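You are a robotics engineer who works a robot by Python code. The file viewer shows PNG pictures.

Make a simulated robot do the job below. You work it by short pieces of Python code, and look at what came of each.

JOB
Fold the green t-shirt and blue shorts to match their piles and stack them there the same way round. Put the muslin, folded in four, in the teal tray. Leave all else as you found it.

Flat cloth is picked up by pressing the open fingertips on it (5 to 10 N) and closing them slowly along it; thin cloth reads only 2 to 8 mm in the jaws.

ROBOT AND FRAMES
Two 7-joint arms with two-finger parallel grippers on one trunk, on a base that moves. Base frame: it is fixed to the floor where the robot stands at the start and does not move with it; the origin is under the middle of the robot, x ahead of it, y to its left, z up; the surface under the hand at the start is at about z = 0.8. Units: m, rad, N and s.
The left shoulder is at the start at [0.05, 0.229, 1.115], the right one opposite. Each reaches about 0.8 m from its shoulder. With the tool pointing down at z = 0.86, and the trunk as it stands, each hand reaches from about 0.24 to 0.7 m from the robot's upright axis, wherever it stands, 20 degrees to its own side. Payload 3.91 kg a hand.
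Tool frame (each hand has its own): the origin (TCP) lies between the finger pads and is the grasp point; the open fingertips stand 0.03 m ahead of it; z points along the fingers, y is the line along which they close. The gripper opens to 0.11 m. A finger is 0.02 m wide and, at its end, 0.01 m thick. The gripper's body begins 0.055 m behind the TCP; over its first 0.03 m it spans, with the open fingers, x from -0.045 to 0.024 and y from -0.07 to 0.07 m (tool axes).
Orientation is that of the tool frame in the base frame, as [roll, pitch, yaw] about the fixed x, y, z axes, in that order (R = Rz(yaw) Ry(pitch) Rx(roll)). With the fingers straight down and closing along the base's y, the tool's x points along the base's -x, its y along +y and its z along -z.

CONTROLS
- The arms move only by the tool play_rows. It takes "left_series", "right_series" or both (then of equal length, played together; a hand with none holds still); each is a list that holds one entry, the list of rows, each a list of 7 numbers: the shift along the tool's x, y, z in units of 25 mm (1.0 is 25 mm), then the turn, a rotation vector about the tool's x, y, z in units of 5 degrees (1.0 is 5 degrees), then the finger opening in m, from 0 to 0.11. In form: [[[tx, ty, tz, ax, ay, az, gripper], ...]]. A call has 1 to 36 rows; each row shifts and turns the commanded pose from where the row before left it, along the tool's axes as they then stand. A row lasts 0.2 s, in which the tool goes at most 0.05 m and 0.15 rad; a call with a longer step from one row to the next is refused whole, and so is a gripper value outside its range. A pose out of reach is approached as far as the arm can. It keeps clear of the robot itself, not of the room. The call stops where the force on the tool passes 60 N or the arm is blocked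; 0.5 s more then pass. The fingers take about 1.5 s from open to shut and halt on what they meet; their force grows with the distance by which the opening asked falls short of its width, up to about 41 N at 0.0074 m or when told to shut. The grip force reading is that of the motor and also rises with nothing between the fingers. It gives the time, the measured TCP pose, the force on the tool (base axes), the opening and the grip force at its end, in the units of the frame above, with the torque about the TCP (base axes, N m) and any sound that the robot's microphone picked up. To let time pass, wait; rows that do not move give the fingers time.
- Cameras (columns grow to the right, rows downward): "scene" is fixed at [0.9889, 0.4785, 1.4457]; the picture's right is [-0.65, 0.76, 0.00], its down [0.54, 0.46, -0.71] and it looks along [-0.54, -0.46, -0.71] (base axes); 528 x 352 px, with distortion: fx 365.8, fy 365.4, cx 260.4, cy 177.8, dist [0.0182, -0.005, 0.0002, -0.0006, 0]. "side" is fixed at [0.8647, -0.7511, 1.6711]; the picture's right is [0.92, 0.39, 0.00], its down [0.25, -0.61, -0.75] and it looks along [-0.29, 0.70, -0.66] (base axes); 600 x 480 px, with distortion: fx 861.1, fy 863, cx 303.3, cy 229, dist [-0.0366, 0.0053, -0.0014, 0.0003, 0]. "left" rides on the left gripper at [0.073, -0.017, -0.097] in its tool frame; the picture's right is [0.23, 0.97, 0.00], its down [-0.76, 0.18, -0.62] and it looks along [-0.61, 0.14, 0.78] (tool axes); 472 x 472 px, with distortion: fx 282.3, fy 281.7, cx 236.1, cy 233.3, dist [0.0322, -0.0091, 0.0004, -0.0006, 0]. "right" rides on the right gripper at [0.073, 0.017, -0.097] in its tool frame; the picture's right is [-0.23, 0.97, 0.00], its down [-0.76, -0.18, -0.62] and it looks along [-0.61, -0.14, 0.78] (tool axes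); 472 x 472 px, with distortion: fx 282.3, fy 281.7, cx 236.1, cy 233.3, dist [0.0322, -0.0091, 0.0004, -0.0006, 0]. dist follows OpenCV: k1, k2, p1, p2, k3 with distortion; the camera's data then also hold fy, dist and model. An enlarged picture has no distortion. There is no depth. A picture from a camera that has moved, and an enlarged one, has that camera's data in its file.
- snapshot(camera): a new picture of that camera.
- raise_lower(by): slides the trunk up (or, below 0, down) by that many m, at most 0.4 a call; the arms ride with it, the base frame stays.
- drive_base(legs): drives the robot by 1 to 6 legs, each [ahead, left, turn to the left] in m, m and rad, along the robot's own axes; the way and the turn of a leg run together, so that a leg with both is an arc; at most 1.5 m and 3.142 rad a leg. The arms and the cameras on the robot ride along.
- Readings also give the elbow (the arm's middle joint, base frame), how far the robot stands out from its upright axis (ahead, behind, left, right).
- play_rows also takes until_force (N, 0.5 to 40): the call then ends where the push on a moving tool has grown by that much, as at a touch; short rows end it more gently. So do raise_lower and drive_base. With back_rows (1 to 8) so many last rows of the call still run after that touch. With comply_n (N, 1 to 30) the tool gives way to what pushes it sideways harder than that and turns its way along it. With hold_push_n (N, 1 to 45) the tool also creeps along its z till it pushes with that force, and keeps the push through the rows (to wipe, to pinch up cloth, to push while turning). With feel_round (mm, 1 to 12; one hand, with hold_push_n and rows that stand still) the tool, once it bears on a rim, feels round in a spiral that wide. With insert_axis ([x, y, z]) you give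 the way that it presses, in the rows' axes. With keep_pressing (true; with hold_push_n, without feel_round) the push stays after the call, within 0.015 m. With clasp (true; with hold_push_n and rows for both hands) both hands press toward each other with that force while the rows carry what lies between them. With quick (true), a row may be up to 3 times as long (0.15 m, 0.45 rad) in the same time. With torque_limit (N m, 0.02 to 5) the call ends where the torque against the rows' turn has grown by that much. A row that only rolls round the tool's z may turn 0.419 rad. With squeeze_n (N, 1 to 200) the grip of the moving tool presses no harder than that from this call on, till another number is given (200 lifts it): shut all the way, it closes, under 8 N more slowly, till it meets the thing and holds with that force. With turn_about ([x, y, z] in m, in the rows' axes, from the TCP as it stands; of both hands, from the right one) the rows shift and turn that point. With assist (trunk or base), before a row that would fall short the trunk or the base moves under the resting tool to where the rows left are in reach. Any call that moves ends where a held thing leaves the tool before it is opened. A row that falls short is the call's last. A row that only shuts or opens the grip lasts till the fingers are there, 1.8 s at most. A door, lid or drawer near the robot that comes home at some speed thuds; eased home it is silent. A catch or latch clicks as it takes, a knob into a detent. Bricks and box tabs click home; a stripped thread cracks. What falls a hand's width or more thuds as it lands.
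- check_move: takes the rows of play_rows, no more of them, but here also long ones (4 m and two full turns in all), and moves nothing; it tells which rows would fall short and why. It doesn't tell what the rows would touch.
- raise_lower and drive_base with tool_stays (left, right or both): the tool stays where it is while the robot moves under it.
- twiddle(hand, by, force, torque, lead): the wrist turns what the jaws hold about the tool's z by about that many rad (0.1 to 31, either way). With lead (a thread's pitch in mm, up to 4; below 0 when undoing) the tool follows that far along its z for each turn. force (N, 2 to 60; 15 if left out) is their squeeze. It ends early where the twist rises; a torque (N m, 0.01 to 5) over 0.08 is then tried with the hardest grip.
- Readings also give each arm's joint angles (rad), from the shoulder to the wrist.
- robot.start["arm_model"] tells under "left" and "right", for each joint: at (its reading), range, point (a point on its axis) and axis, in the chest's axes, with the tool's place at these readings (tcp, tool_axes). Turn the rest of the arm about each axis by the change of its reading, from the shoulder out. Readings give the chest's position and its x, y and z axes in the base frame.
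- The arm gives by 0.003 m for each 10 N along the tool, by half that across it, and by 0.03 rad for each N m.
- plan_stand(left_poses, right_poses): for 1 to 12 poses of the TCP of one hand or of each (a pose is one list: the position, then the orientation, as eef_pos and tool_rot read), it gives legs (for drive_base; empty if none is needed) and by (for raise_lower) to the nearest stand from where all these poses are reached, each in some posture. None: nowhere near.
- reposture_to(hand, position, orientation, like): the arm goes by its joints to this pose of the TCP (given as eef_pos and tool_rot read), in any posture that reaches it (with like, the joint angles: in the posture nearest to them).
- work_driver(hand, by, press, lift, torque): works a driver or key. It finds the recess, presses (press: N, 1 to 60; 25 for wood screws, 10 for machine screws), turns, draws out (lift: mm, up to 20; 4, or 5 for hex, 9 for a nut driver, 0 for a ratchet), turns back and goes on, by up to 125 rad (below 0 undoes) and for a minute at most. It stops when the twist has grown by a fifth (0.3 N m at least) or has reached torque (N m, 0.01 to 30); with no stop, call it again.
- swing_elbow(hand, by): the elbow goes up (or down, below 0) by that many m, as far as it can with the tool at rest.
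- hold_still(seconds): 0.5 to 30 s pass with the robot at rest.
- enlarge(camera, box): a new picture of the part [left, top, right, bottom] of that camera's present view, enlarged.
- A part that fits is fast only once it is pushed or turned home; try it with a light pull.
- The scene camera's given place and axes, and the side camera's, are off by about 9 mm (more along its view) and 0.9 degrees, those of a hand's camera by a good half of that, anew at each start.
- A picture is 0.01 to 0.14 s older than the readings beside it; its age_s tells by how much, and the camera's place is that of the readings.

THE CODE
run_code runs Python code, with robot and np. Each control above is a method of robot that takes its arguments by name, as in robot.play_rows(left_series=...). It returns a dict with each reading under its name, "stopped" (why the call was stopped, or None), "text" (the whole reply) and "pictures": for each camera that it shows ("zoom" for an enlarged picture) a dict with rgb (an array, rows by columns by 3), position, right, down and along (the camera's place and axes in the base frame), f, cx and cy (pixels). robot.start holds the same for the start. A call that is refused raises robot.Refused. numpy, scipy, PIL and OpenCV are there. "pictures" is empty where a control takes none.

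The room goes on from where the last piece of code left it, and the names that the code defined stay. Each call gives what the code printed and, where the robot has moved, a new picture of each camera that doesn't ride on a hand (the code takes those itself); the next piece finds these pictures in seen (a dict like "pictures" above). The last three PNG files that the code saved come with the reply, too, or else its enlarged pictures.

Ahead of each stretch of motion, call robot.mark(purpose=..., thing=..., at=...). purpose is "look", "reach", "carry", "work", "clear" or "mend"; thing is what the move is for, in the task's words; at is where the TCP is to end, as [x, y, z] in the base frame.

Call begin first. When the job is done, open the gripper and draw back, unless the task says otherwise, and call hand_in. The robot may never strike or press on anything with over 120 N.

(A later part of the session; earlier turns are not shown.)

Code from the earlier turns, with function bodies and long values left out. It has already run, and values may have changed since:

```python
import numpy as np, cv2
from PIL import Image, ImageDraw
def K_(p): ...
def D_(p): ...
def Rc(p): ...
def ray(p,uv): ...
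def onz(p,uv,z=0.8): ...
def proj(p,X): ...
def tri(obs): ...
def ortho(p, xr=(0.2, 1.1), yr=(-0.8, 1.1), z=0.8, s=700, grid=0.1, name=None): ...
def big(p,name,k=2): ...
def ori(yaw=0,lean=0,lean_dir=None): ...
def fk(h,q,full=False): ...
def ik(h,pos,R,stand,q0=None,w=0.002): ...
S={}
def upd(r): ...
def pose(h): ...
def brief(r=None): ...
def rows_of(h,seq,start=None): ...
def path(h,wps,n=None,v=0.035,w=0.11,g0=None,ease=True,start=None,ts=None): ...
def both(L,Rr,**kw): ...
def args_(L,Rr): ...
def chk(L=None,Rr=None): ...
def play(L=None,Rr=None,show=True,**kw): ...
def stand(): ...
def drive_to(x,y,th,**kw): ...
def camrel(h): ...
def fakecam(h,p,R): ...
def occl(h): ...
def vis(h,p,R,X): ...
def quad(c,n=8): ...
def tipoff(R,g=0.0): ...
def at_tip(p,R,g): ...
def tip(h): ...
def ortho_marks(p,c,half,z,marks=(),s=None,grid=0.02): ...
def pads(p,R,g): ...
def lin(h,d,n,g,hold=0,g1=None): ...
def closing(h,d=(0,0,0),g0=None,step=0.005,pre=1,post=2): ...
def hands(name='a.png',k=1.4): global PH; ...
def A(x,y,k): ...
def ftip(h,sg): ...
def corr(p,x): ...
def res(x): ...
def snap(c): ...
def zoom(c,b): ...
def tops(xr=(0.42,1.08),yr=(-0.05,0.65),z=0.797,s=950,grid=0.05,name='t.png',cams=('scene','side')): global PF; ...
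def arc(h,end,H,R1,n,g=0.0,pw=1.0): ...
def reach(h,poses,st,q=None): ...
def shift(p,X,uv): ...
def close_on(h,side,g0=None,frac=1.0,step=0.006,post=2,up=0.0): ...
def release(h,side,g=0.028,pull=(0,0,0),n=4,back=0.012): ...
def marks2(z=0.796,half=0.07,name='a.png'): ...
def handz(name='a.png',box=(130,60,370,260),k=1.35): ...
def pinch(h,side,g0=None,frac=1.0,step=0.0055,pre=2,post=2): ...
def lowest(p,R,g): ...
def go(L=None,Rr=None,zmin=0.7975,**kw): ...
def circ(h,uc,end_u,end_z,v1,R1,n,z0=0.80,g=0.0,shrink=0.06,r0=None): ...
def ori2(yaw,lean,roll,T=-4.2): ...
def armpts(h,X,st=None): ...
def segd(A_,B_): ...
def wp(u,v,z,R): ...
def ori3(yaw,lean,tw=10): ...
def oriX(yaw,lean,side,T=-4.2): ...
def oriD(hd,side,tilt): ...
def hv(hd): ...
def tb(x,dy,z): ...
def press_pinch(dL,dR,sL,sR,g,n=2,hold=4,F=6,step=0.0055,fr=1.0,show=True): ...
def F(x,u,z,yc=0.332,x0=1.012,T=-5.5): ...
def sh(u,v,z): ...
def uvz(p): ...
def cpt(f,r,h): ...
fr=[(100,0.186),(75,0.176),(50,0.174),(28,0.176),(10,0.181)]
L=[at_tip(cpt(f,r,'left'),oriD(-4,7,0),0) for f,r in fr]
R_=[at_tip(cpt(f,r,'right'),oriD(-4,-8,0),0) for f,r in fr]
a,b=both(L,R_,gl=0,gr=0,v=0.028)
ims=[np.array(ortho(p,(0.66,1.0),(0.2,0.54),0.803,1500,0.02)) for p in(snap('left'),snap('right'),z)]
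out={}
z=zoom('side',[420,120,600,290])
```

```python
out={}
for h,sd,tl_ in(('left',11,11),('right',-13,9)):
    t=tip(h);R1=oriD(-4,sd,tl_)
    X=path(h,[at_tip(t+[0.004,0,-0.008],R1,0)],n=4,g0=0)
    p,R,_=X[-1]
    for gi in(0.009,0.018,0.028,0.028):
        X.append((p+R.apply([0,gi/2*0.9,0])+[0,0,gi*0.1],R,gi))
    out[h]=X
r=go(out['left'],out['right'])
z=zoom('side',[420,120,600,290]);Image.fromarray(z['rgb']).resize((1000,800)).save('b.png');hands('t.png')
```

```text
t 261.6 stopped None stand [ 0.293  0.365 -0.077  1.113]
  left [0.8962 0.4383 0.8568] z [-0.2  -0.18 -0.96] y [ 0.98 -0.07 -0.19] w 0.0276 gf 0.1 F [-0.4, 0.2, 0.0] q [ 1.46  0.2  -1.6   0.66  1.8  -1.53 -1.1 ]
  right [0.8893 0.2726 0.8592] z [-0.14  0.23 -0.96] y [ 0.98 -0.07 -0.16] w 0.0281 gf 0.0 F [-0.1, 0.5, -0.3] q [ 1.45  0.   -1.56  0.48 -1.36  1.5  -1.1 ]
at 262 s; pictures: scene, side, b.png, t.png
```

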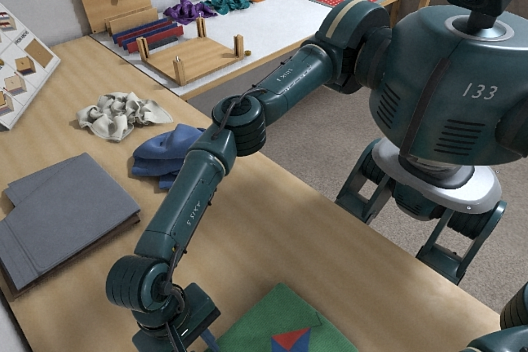

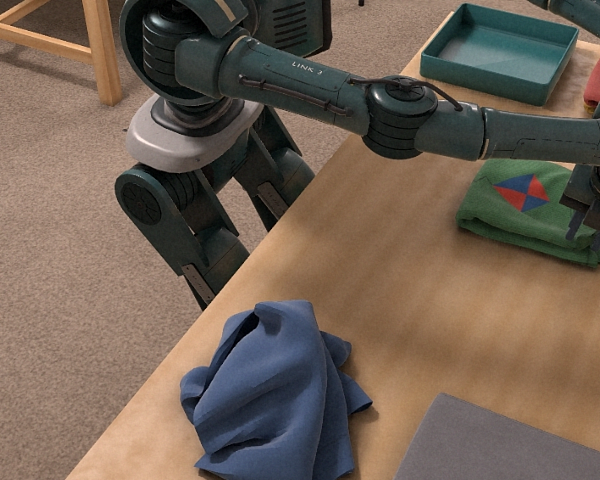

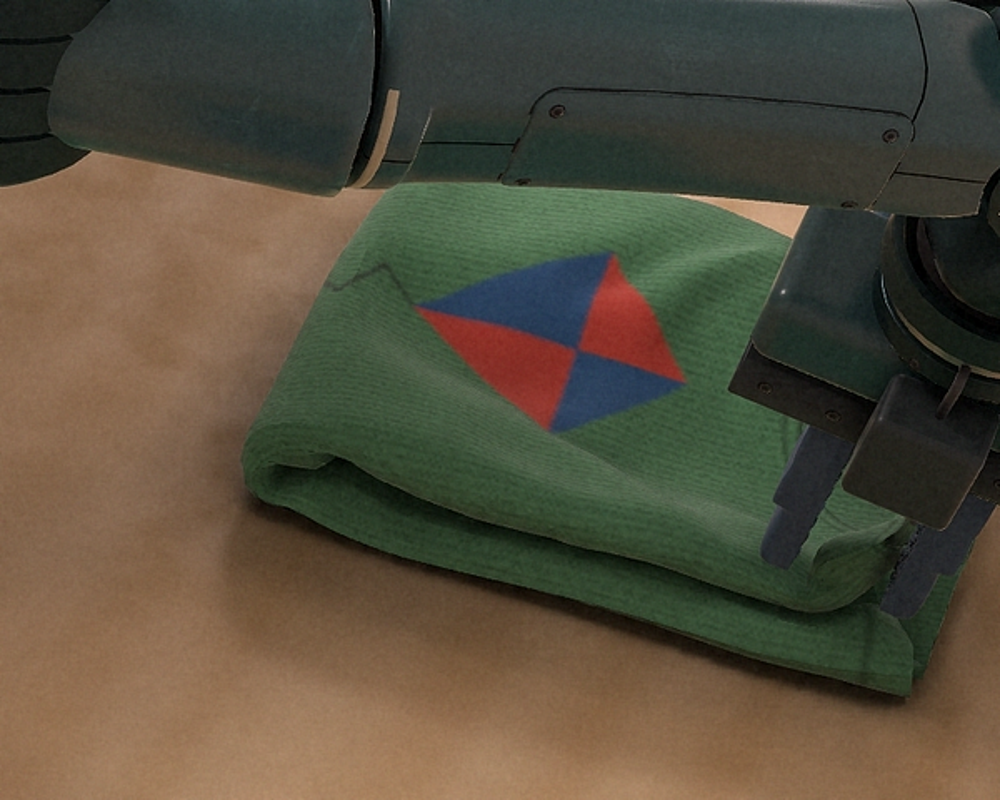

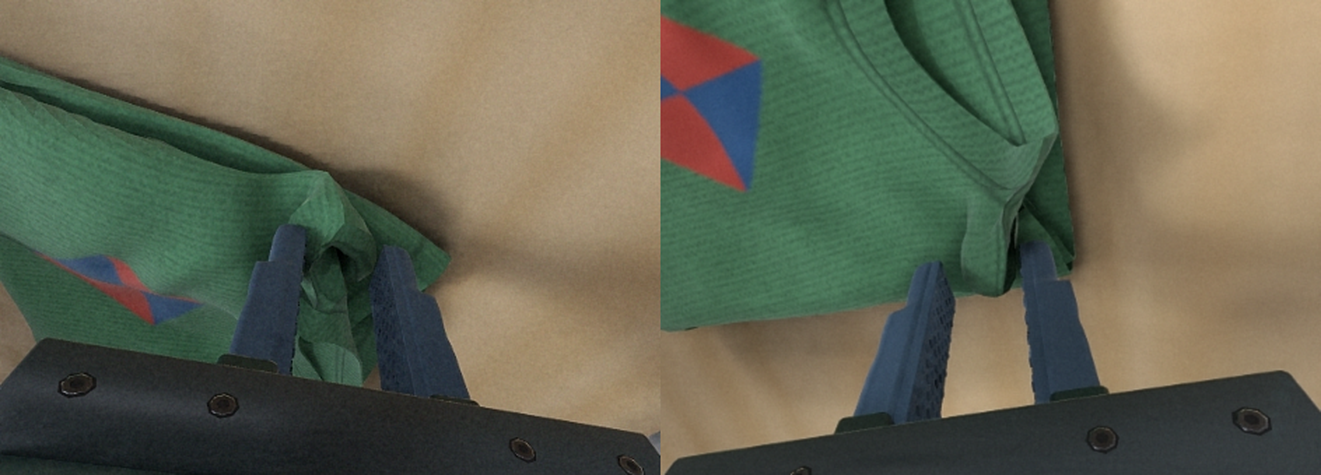

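```python
handz('a.png',box=(130,70,370,290));print(tip('left'),tip('right'))
```

```text
[0.89057776 0.44281426 0.8260102 ] [0.88409217 0.26994841 0.82812191]
at 262 s; pictures: a.png
```

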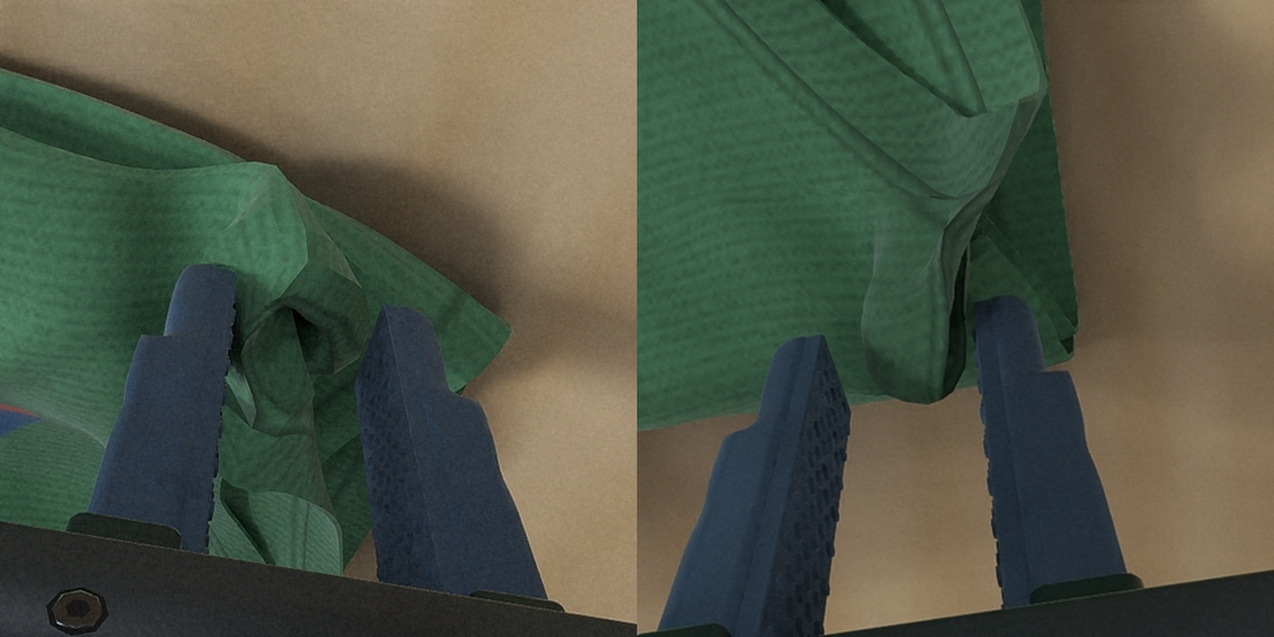

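```python
robot.mark(purpose='clear',thing='green t-shirt',at=[0.91,0.45,0.91])
out={}
for h,sd,dy in(('left',11,0.0),('right',-13,0.0)):
    t=tip(h)
    out[h]=path(h,[at_tip((t[0]+0.016,t[1],0.826),oriD(-4,sd,3),0.028),at_tip((t[0]+0.034,t[1]-0.002,0.827),oriD(-4,sd,-4),0.028),at_tip((t[0]+0.040,t[1]-0.002,0.845),oriD(-4,sd,-8),0.028),at_tip((t[0]+0.03,t[1]-0.002,0.885),oriD(-4,sd,-10),0.028)],n=10,g0=0.028)
r=go(out['left'],out['right'])
z=zoom('side',[420,120,600,290]);Image.fromarray(z['rgb']).resize((1000,800)).save('b.png');hands('t.png')
ims=[np.array(ortho(p,(0.66,1.0),(0.2,0.54),0.808,1500,0.02)) for p in(snap('left'),snap('right'),z)]
Image.fromarray(np.hstack(ims)).save('a.png')
```

```text
t 264.2 stopped None stand [ 0.293  0.365 -0.077  1.119]
  left [0.9149 0.4372 0.9157] z [ 0.15 -0.21 -0.97] y [ 0.98 -0.07  0.17] w 0.0276 gf 0.0 F [-0.1, -0.4, 0.3] q [ 1.55  0.42 -1.6   1.12  1.61 -1.27 -0.88]
  right [0.9087 0.2711 0.9162] z [ 0.19  0.21 -0.96] y [ 0.98 -0.07  0.18] w 0.0281 gf 0.1 F [-0.3, 0.5, -0.1] q [ 1.55  0.23 -1.6   0.98 -1.52  1.24 -0.86]
at 264 s; pictures: scene, side, b.png, t.png, a.png
```

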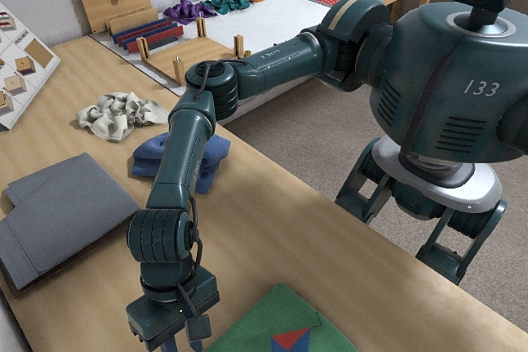

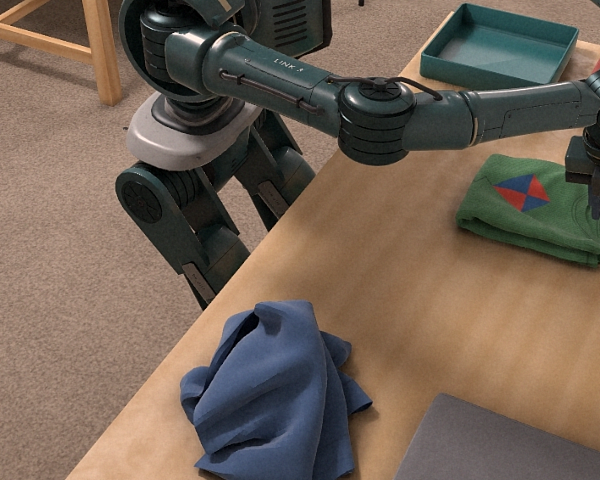

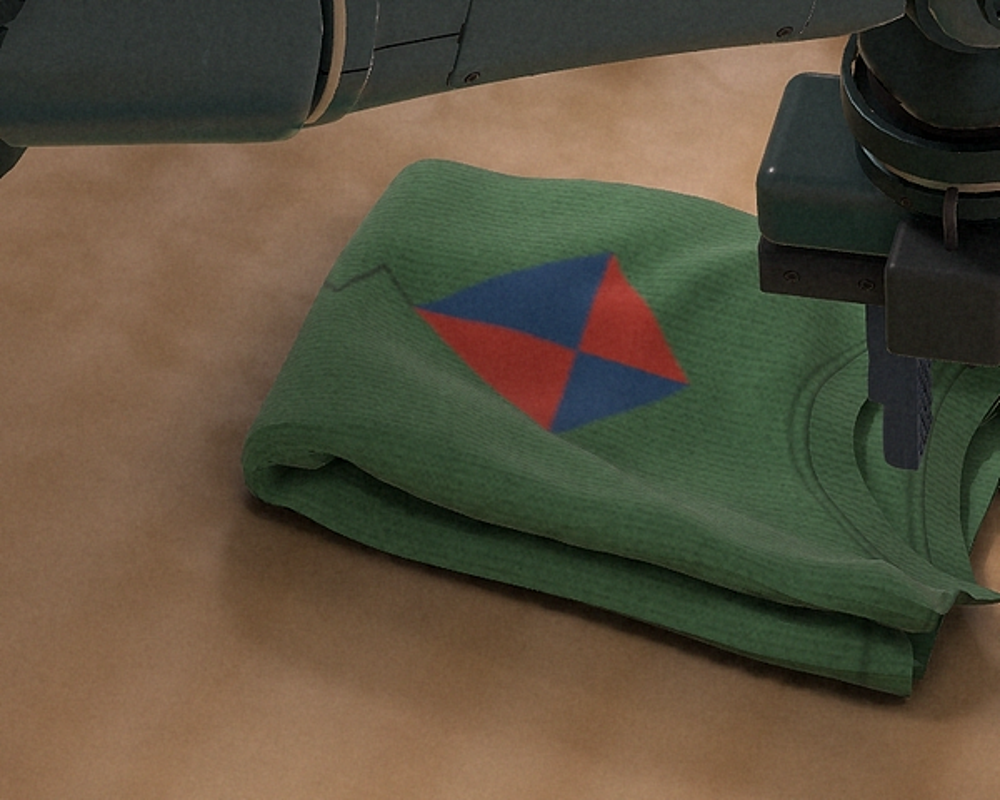

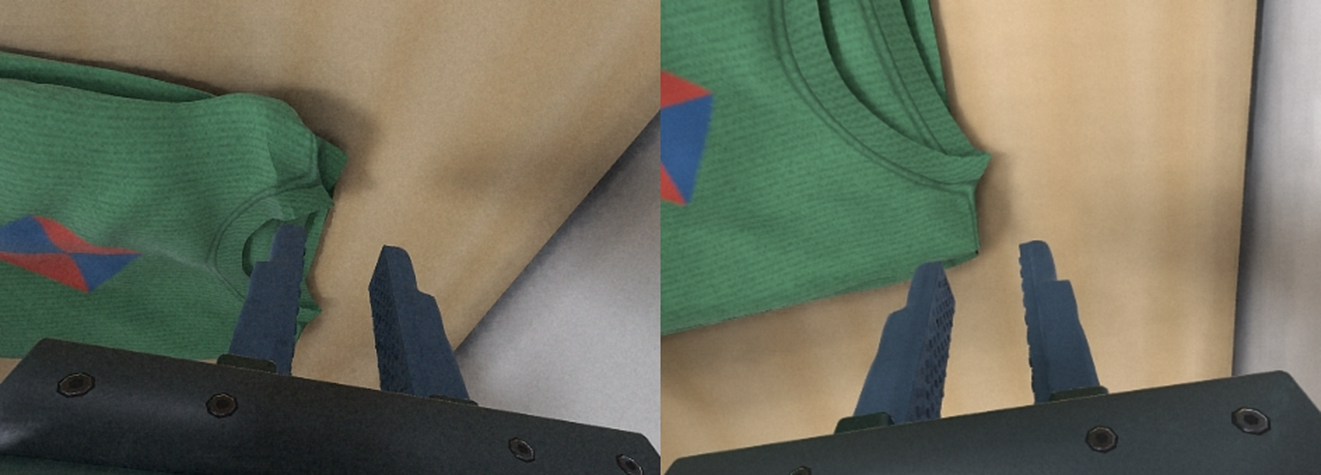

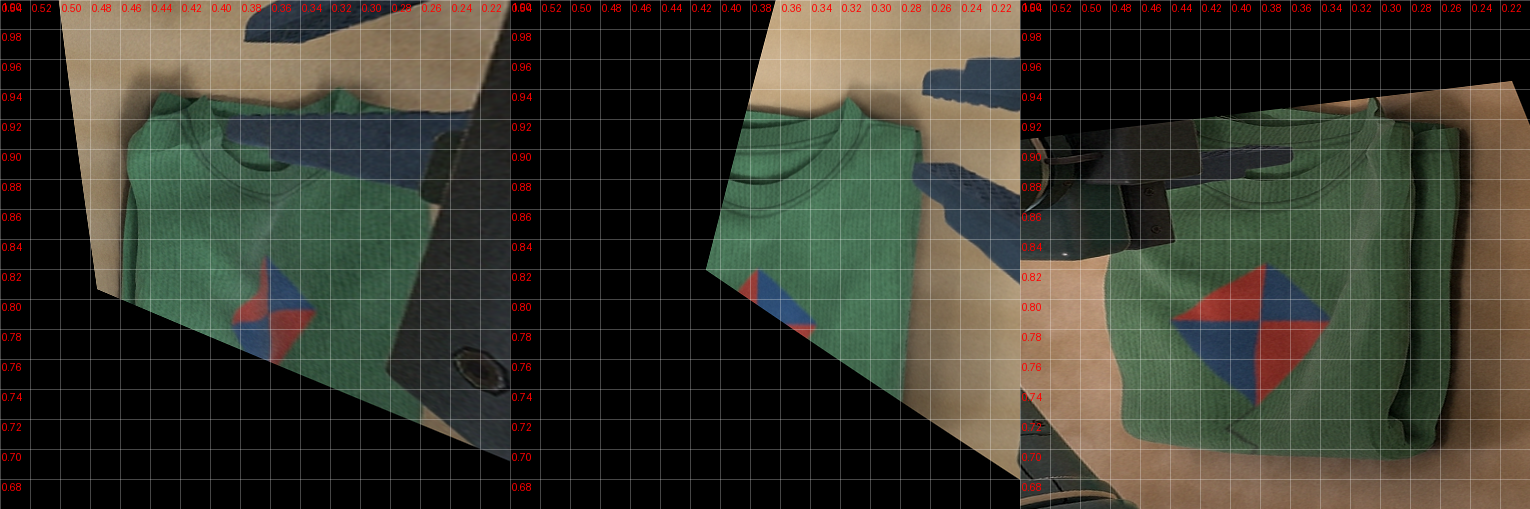

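```python
robot.mark(purpose='reach',thing='green t-shirt',at=[0.885,0.452,0.875])
RL=oriD(86,30,15);RR=oriD(86,30,-15)
L=[at_tip((0.905,0.455,0.875),oriD(41,20,3),0.036),at_tip((0.893,0.450,0.845),RL,0.044)]
R_=[at_tip((0.90,0.262,0.875),oriD(41,5,-14),0.036),at_tip((0.882,0.272,0.845),RR,0.044)]
a,b=both(L,R_,gl=0.028,gr=0.028)
print(len(a));r=go(a,b)
marks2(z=0.806,half=0.06);hands('b.png')
```

```text
20
t 268.7 stopped None stand [ 0.293  0.365 -0.077  1.117]
  left [0.8871 0.4584 0.8751] z [ 0.49 -0.26 -0.83] y [ 0.07  0.96 -0.26] w 0.0427 gf 0.0 F [-0.4, -1.1, 1.3] q [ 1.46  0.68 -1.67  1.62  1.11 -0.92  1.18]
  right [0.8755 0.2643 0.8744] z [ 0.52  0.19 -0.84] y [0.06 0.96 0.26] w 0.0432 gf 0.0 F [-0.2, 0.2, 0.4] q [ 1.56  0.44 -1.82  1.52 -2.01  0.88 -1.79]
at 269 s; pictures: scene, side, a.png, b.png
```

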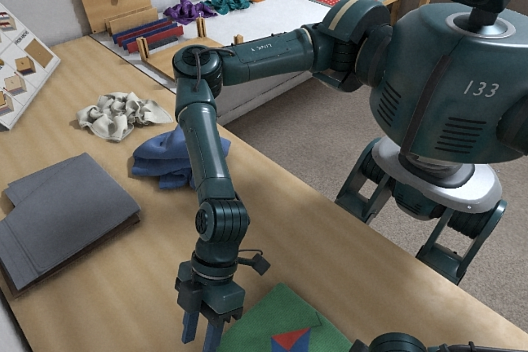

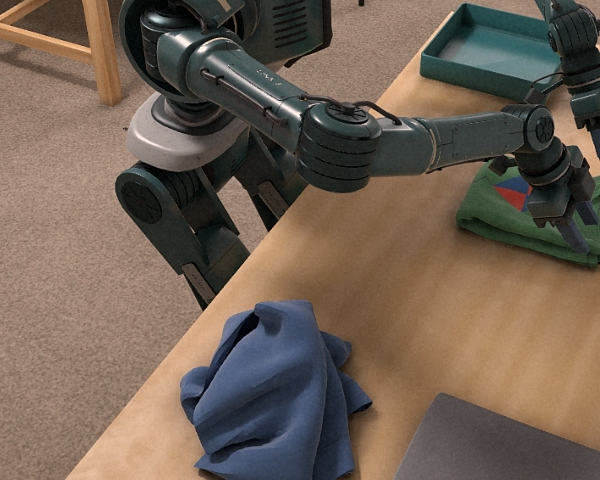

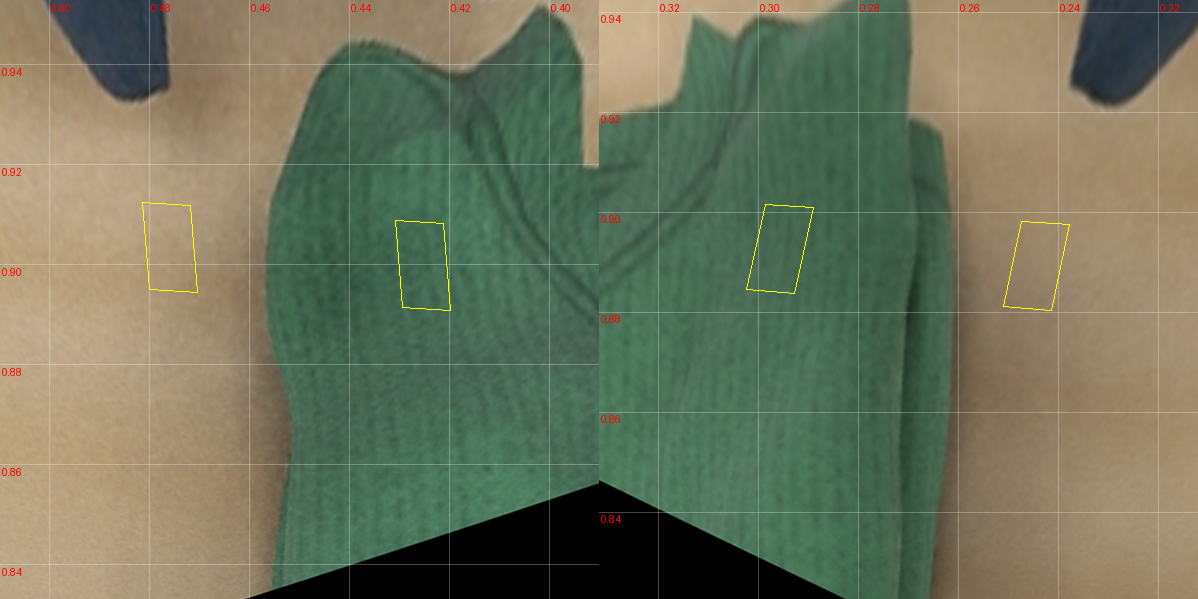

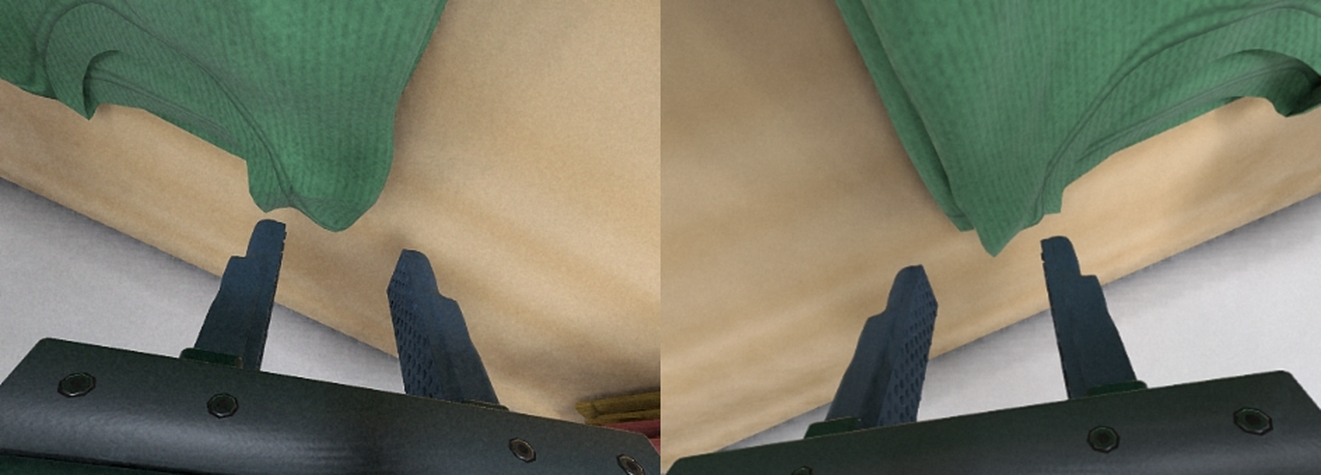

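```python
tl,tr=tip('left'),tip('right')
a=path('left',[at_tip((tl[0],tl[1]-0.005,0.812),RL,0.043)],n=4)
b=path('right',[at_tip((tr[0]+0.002,tr[1]+0.002,0.812),RR,0.043)],n=4)
r=go(a,b)
r=go(lin('left',(0,0,-0.005),2,0.043,4),lin('right',(0,0,-0.005),2,0.043,4),hold_push_n=6,zmin=0.791)
print(tip('left'),tip('right'));handz('a.png',box=(100,40,400,280))
z=zoom('side',[480,160,600,280]);Image.fromarray(z['rgb']).save('b.png')
```

```text
t 269.9 stopped None stand [ 0.293  0.365 -0.077  1.116]
  left [0.8871 0.453  0.841 ] z [ 0.48 -0.25 -0.84] y [ 0.06  0.96 -0.26] w 0.0427 gf 0.0 F [-0.2, -1.0, 1.4] q [ 1.42  0.65 -1.72  1.57  1.06 -0.86  1.22]
  right [0.8779 0.2662 0.8421] z [ 0.51  0.19 -0.84] y [0.07 0.96 0.26] w 0.0432 gf 0.0 F [-0.4, -0.1, 0.3] q [ 1.5   0.42 -1.84  1.47 -2.05  0.83 -1.78]
t 271.4 stopped None stand [ 0.292  0.365 -0.077  1.116]
  left [0.889  0.4528 0.8335] z [ 0.48 -0.25 -0.84] y [ 0.06  0.96 -0.26] w 0.0427 gf 0.2 F [-0.5, -1.5, 2.0] q [ 1.4   0.64 -1.72  1.56  1.05 -0.85  1.21]
  right [0.8809 0.267  0.8327] z [ 0.51  0.19 -0.84] y [0.07 0.96 0.26] w 0.043 gf 0.0 F [-3.6, -0.6, 4.5] q [ 1.48  0.4  -1.84  1.44 -2.06  0.82 -1.79]
[0.89476659 0.44447439 0.80354285] [0.88769584 0.27465326 0.80277937]
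at 272 s; pictures: scene, side, a.png, b.png
```

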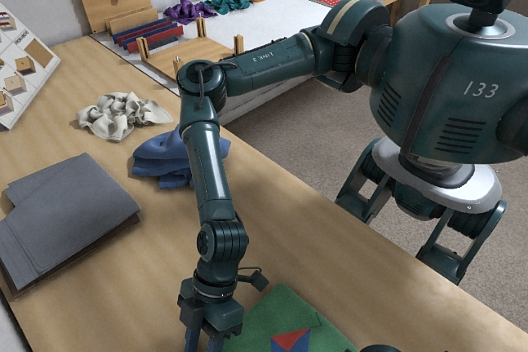

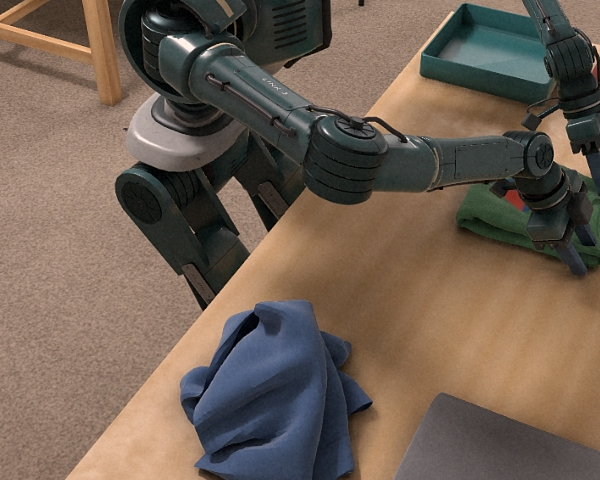

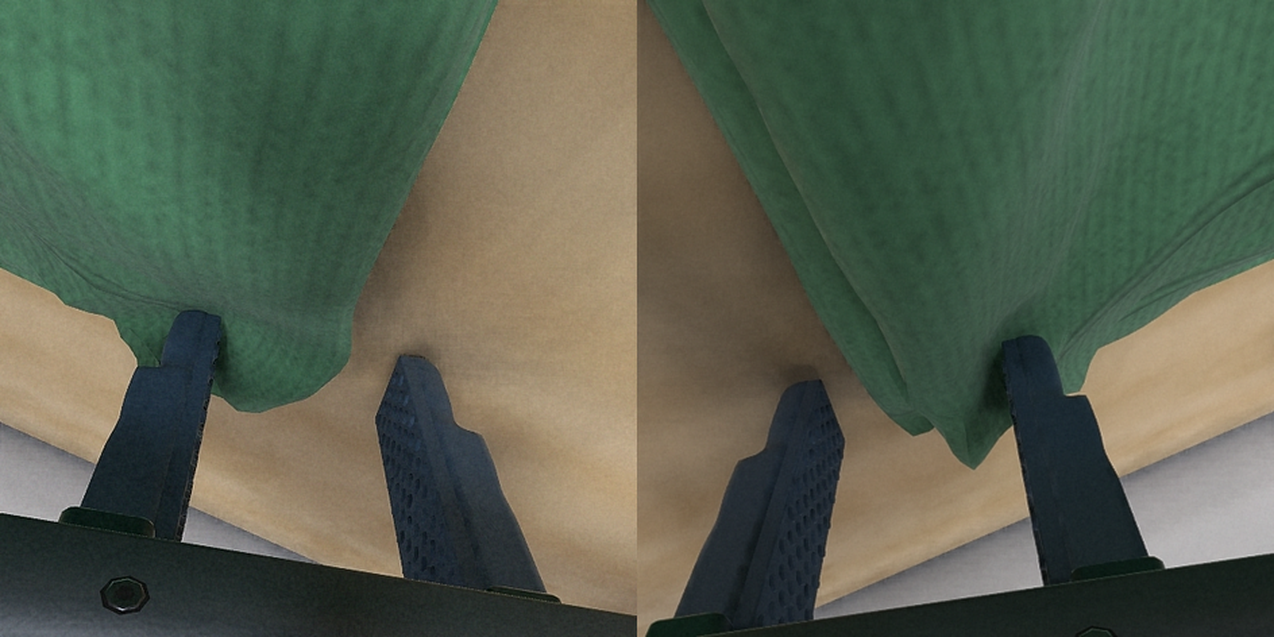

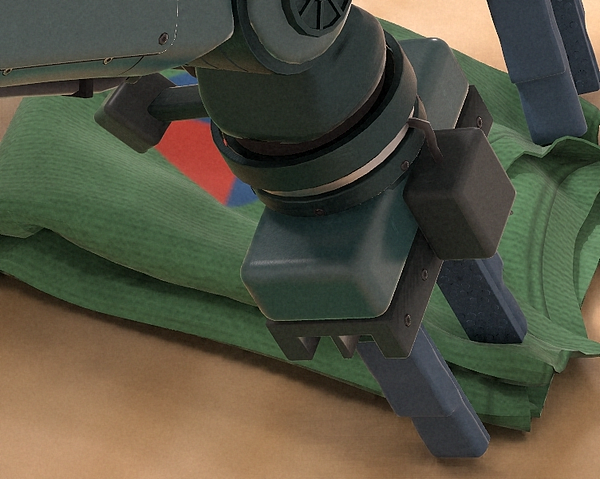

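```python
r=play(pinch('left',-1,0.043,step=0.005,pre=3),pinch('right',1,0.043,step=0.005,pre=3),hold_push_n=6)
print(tip('left'),tip('right'));handz('a.png',box=(100,40,400,280))
z=zoom('side',[480,160,600,280]);Image.fromarray(z['rgb']).save('b.png')
```

```text
t 275.0 stopped None stand [ 0.292  0.365 -0.077  1.116]
  left [0.8892 0.4325 0.8328] z [ 0.49 -0.26 -0.83] y [ 0.07  0.96 -0.26] w 0.0043 gf 10.5 F [-0.9, 0.7, 6.7] q [ 1.39  0.58 -1.71  1.53  1.02 -0.86  1.25]
  right [0.884  0.2866 0.8324] z [ 0.52  0.19 -0.84] y [0.07 0.96 0.26] w 0.0072 gf 17.4 F [-0.6, -1.6, 5.6] q [ 1.48  0.35 -1.84  1.4  -2.07  0.83 -1.77]
[0.89523119 0.42413847 0.80290502] [0.89098486 0.29409941 0.80248394]
at 276 s; pictures: scene, side, a.png, b.png
```

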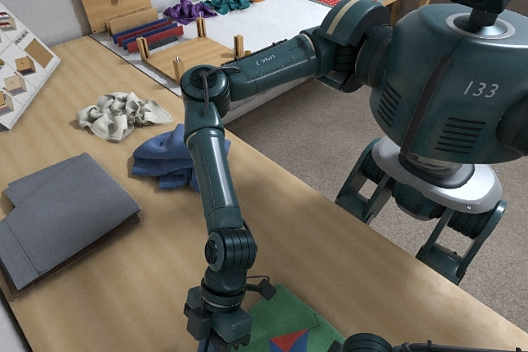

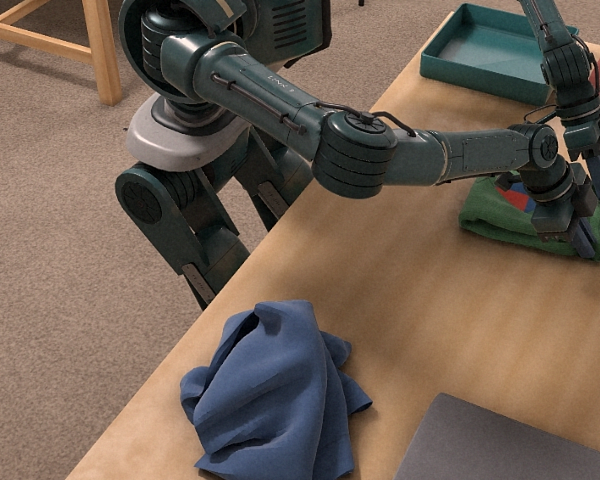

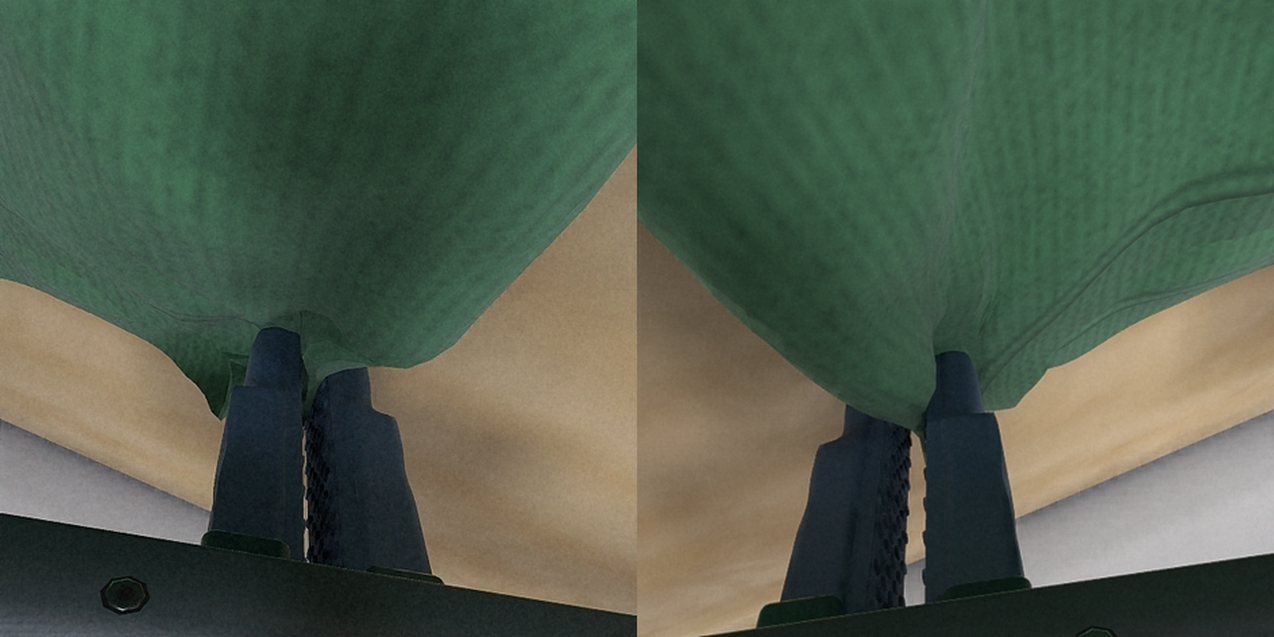

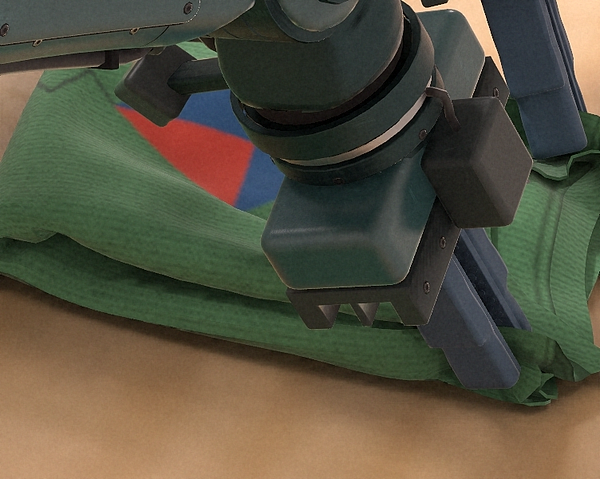

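```python
robot.mark(purpose='carry',thing='green t-shirt',at=[0.889,0.433,0.865])
r=go(lin('left',(0,0.002,0.032),4,0.0),lin('right',(0,-0.002,0.032),4,0.0))
hands('a.png')
z=zoom('side',[480,140,600,280]);Image.fromarray(z['rgb']).resize((900,720)).save('b.png')
```

```text
t 278.1 stopped None stand [ 0.293  0.365 -0.077  1.116]
  left [0.8899 0.434  0.8624] z [ 0.49 -0.25 -0.84] y [ 0.06  0.96 -0.26] w 0.0043 gf 9.9 F [-0.2, -1.0, 1.0] q [ 1.44  0.61 -1.68  1.57  1.07 -0.92  1.23]
  right [0.8834 0.2857 0.8606] z [ 0.51  0.19 -0.84] y [0.07 0.96 0.26] w 0.0072 gf 17.1 F [-0.4, -0.2, 0.0] q [ 1.53  0.37 -1.82  1.44 -2.02  0.88 -1.79]
at 279 s; pictures: scene, side, a.png, b.png
```

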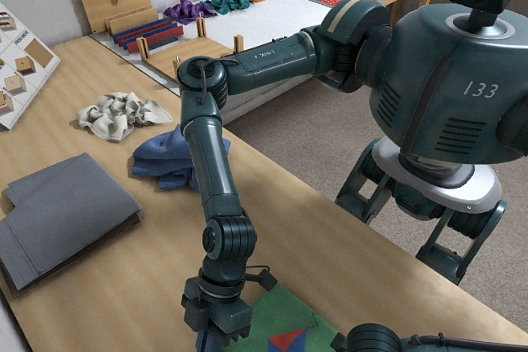

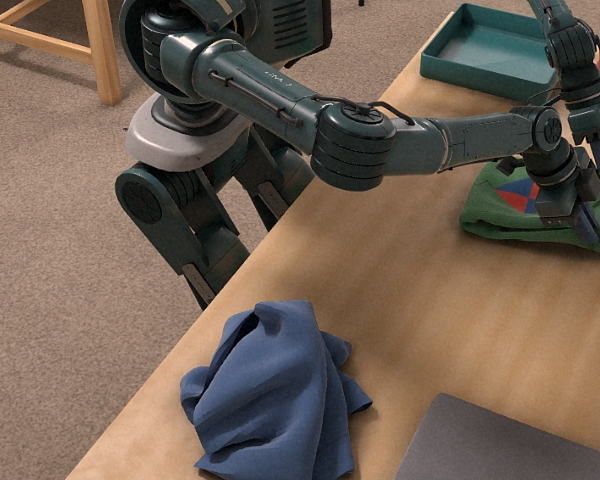

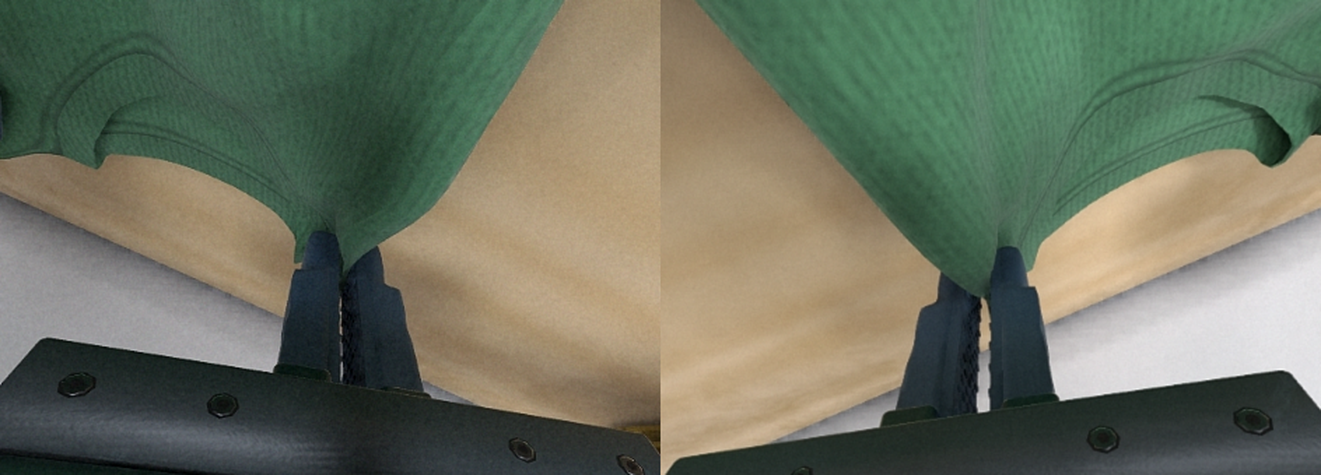

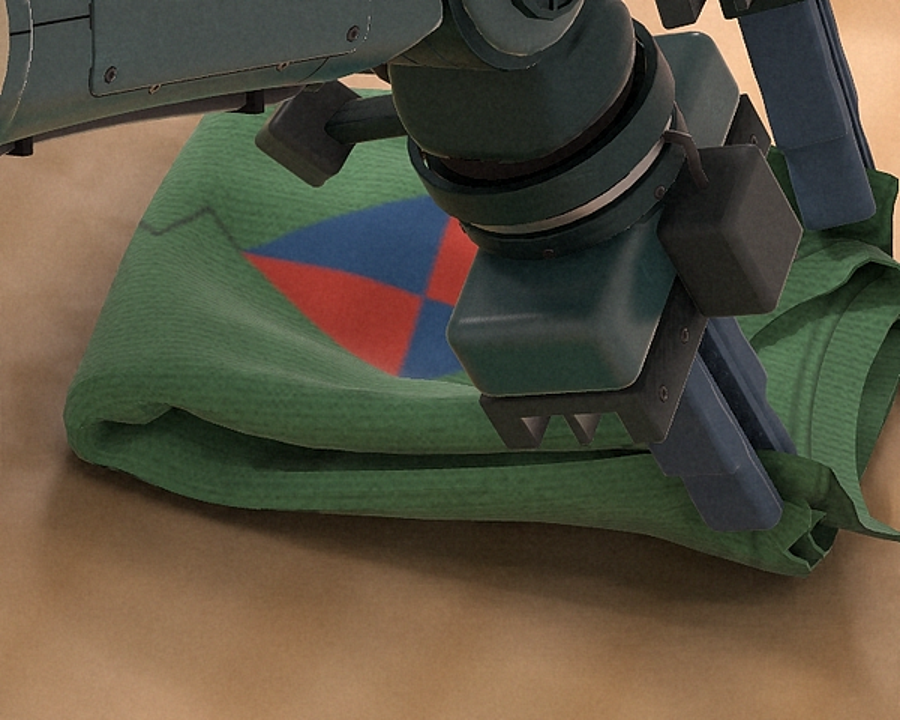

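```python
from PIL import ImageDraw
ims=[]
for c in('left','right'):
    p=snap(c);im=Image.fromarray(p['rgb']).resize((944,944),Image.LANCZOS);d=ImageDraw.Draw(im)
    P=np.array([[0.80,0.455,0.80],[0.86,0.452,0.80],[0.89,0.447,0.80],[0.935,0.432,0.80],[0.93,0.39,0.797],[0.922,0.33,0.797],[0.916,0.27,0.797]])
    uv=np.array([proj(p,q)[0] for q in P])*2;d.line([tuple(x) for x in uv],fill=(255,255,0),width=1)
    ims.append(np.array(im)[:500,:])
Image.fromarray(np.vstack(ims)).save('a.png')
```

```text
at 282 s; pictures: a.png
```

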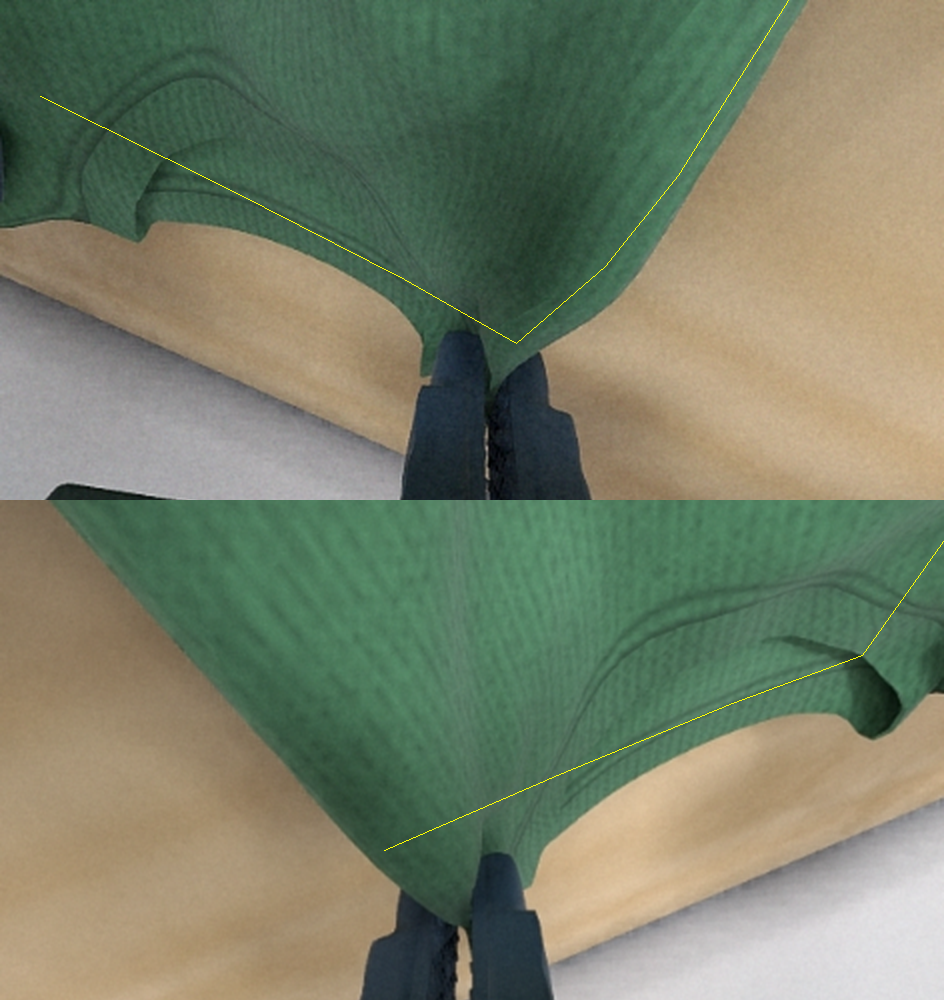

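```python
z=zoom('left',[205,135,305,225]);z2=zoom('side',[555,165,600,245])
Image.fromarray(np.hstack([np.array(Image.fromarray(z['rgb']).resize((700,700))),np.array(Image.fromarray(z2['rgb']).resize((876,700)))])).save('a.png')
```

```text
at 284 s; pictures: a.png
```

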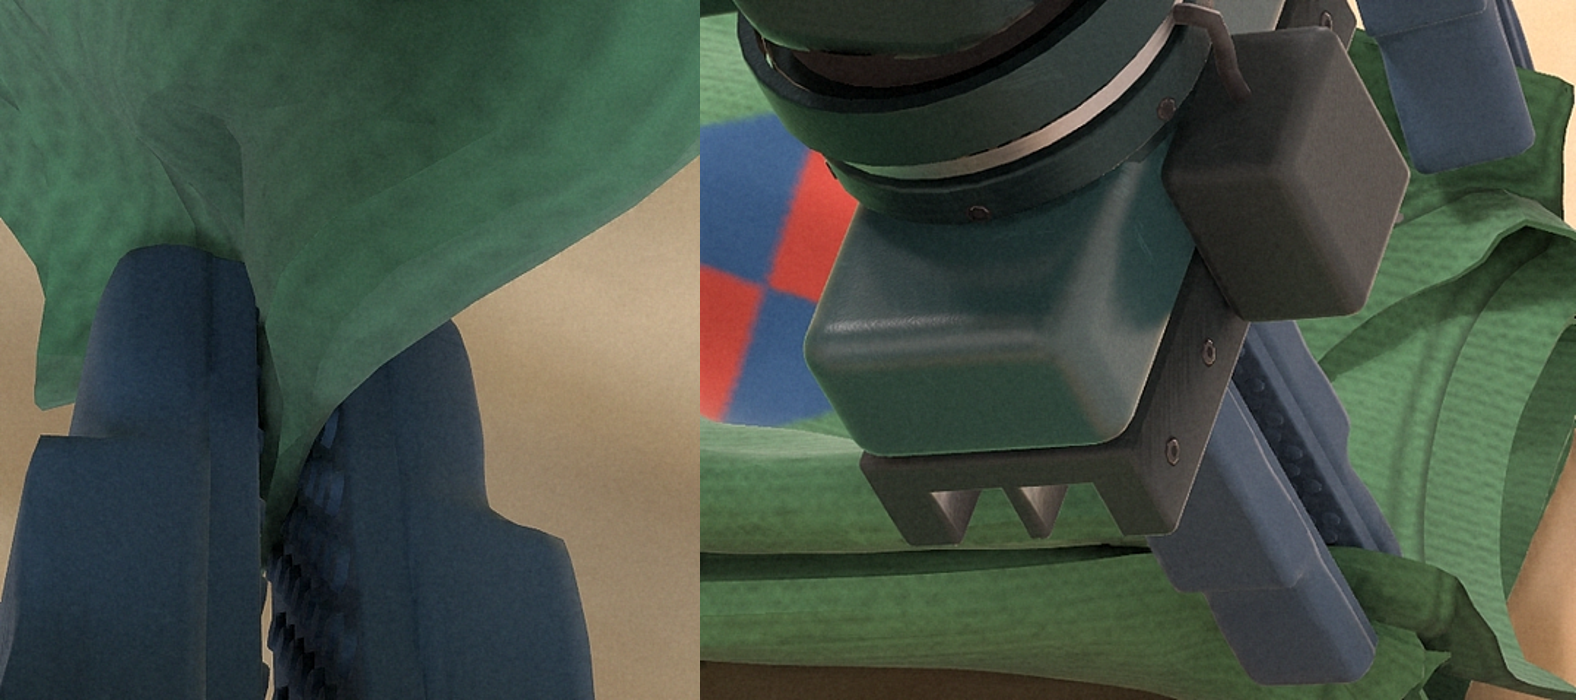

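```python
robot.mark(purpose='mend',thing='green t-shirt',at=[0.885,0.455,0.84])
tl,tr=tip('left'),tip('right')
RL2=oriD(86,28,11)
a=path('left',[at_tip((tl[0],tl[1],0.814),RL,0)],n=2,g0=0)
a+=path('left',[at_tip((tl[0]-0.002,tl[1]+0.010,0.816),RL,0.022),at_tip((tl[0]-0.008,tl[1]+0.022,0.825),RL2,0.05)],n=5,g0=0,start=a[-1][:2])
b=path('right',[at_tip((tr[0],tr[1],0.808),RR,0)],n=2,g0=0);b+=[b[-1]]*5
r=go(a,b)
ortho_marks(snap('left'),tip('left'),0.06,0.80,pads(*pose('left'),S['left_width'])).save('a.png');handz('b.png',box=(100,0,400,280))
```

```text
t 285.6 stopped None stand [ 0.293  0.365 -0.077  1.116]
  left [0.8831 0.4541 0.8561] z [ 0.45 -0.2  -0.87] y [ 0.07  0.98 -0.19] w 0.0497 gf 0.1 F [-0.3, -1.1, 1.1] q [ 1.46  0.63 -1.71  1.58  1.12 -0.97  1.17]
  right [0.883  0.286  0.8383] z [ 0.52  0.19 -0.83] y [0.07 0.96 0.26] w 0.0072 gf 17.0 F [-0.5, -0.3, 1.1] q [ 1.49  0.36 -1.83  1.42 -2.07  0.84 -1.77]
at 286 s; pictures: scene, side, a.png, b.png
```

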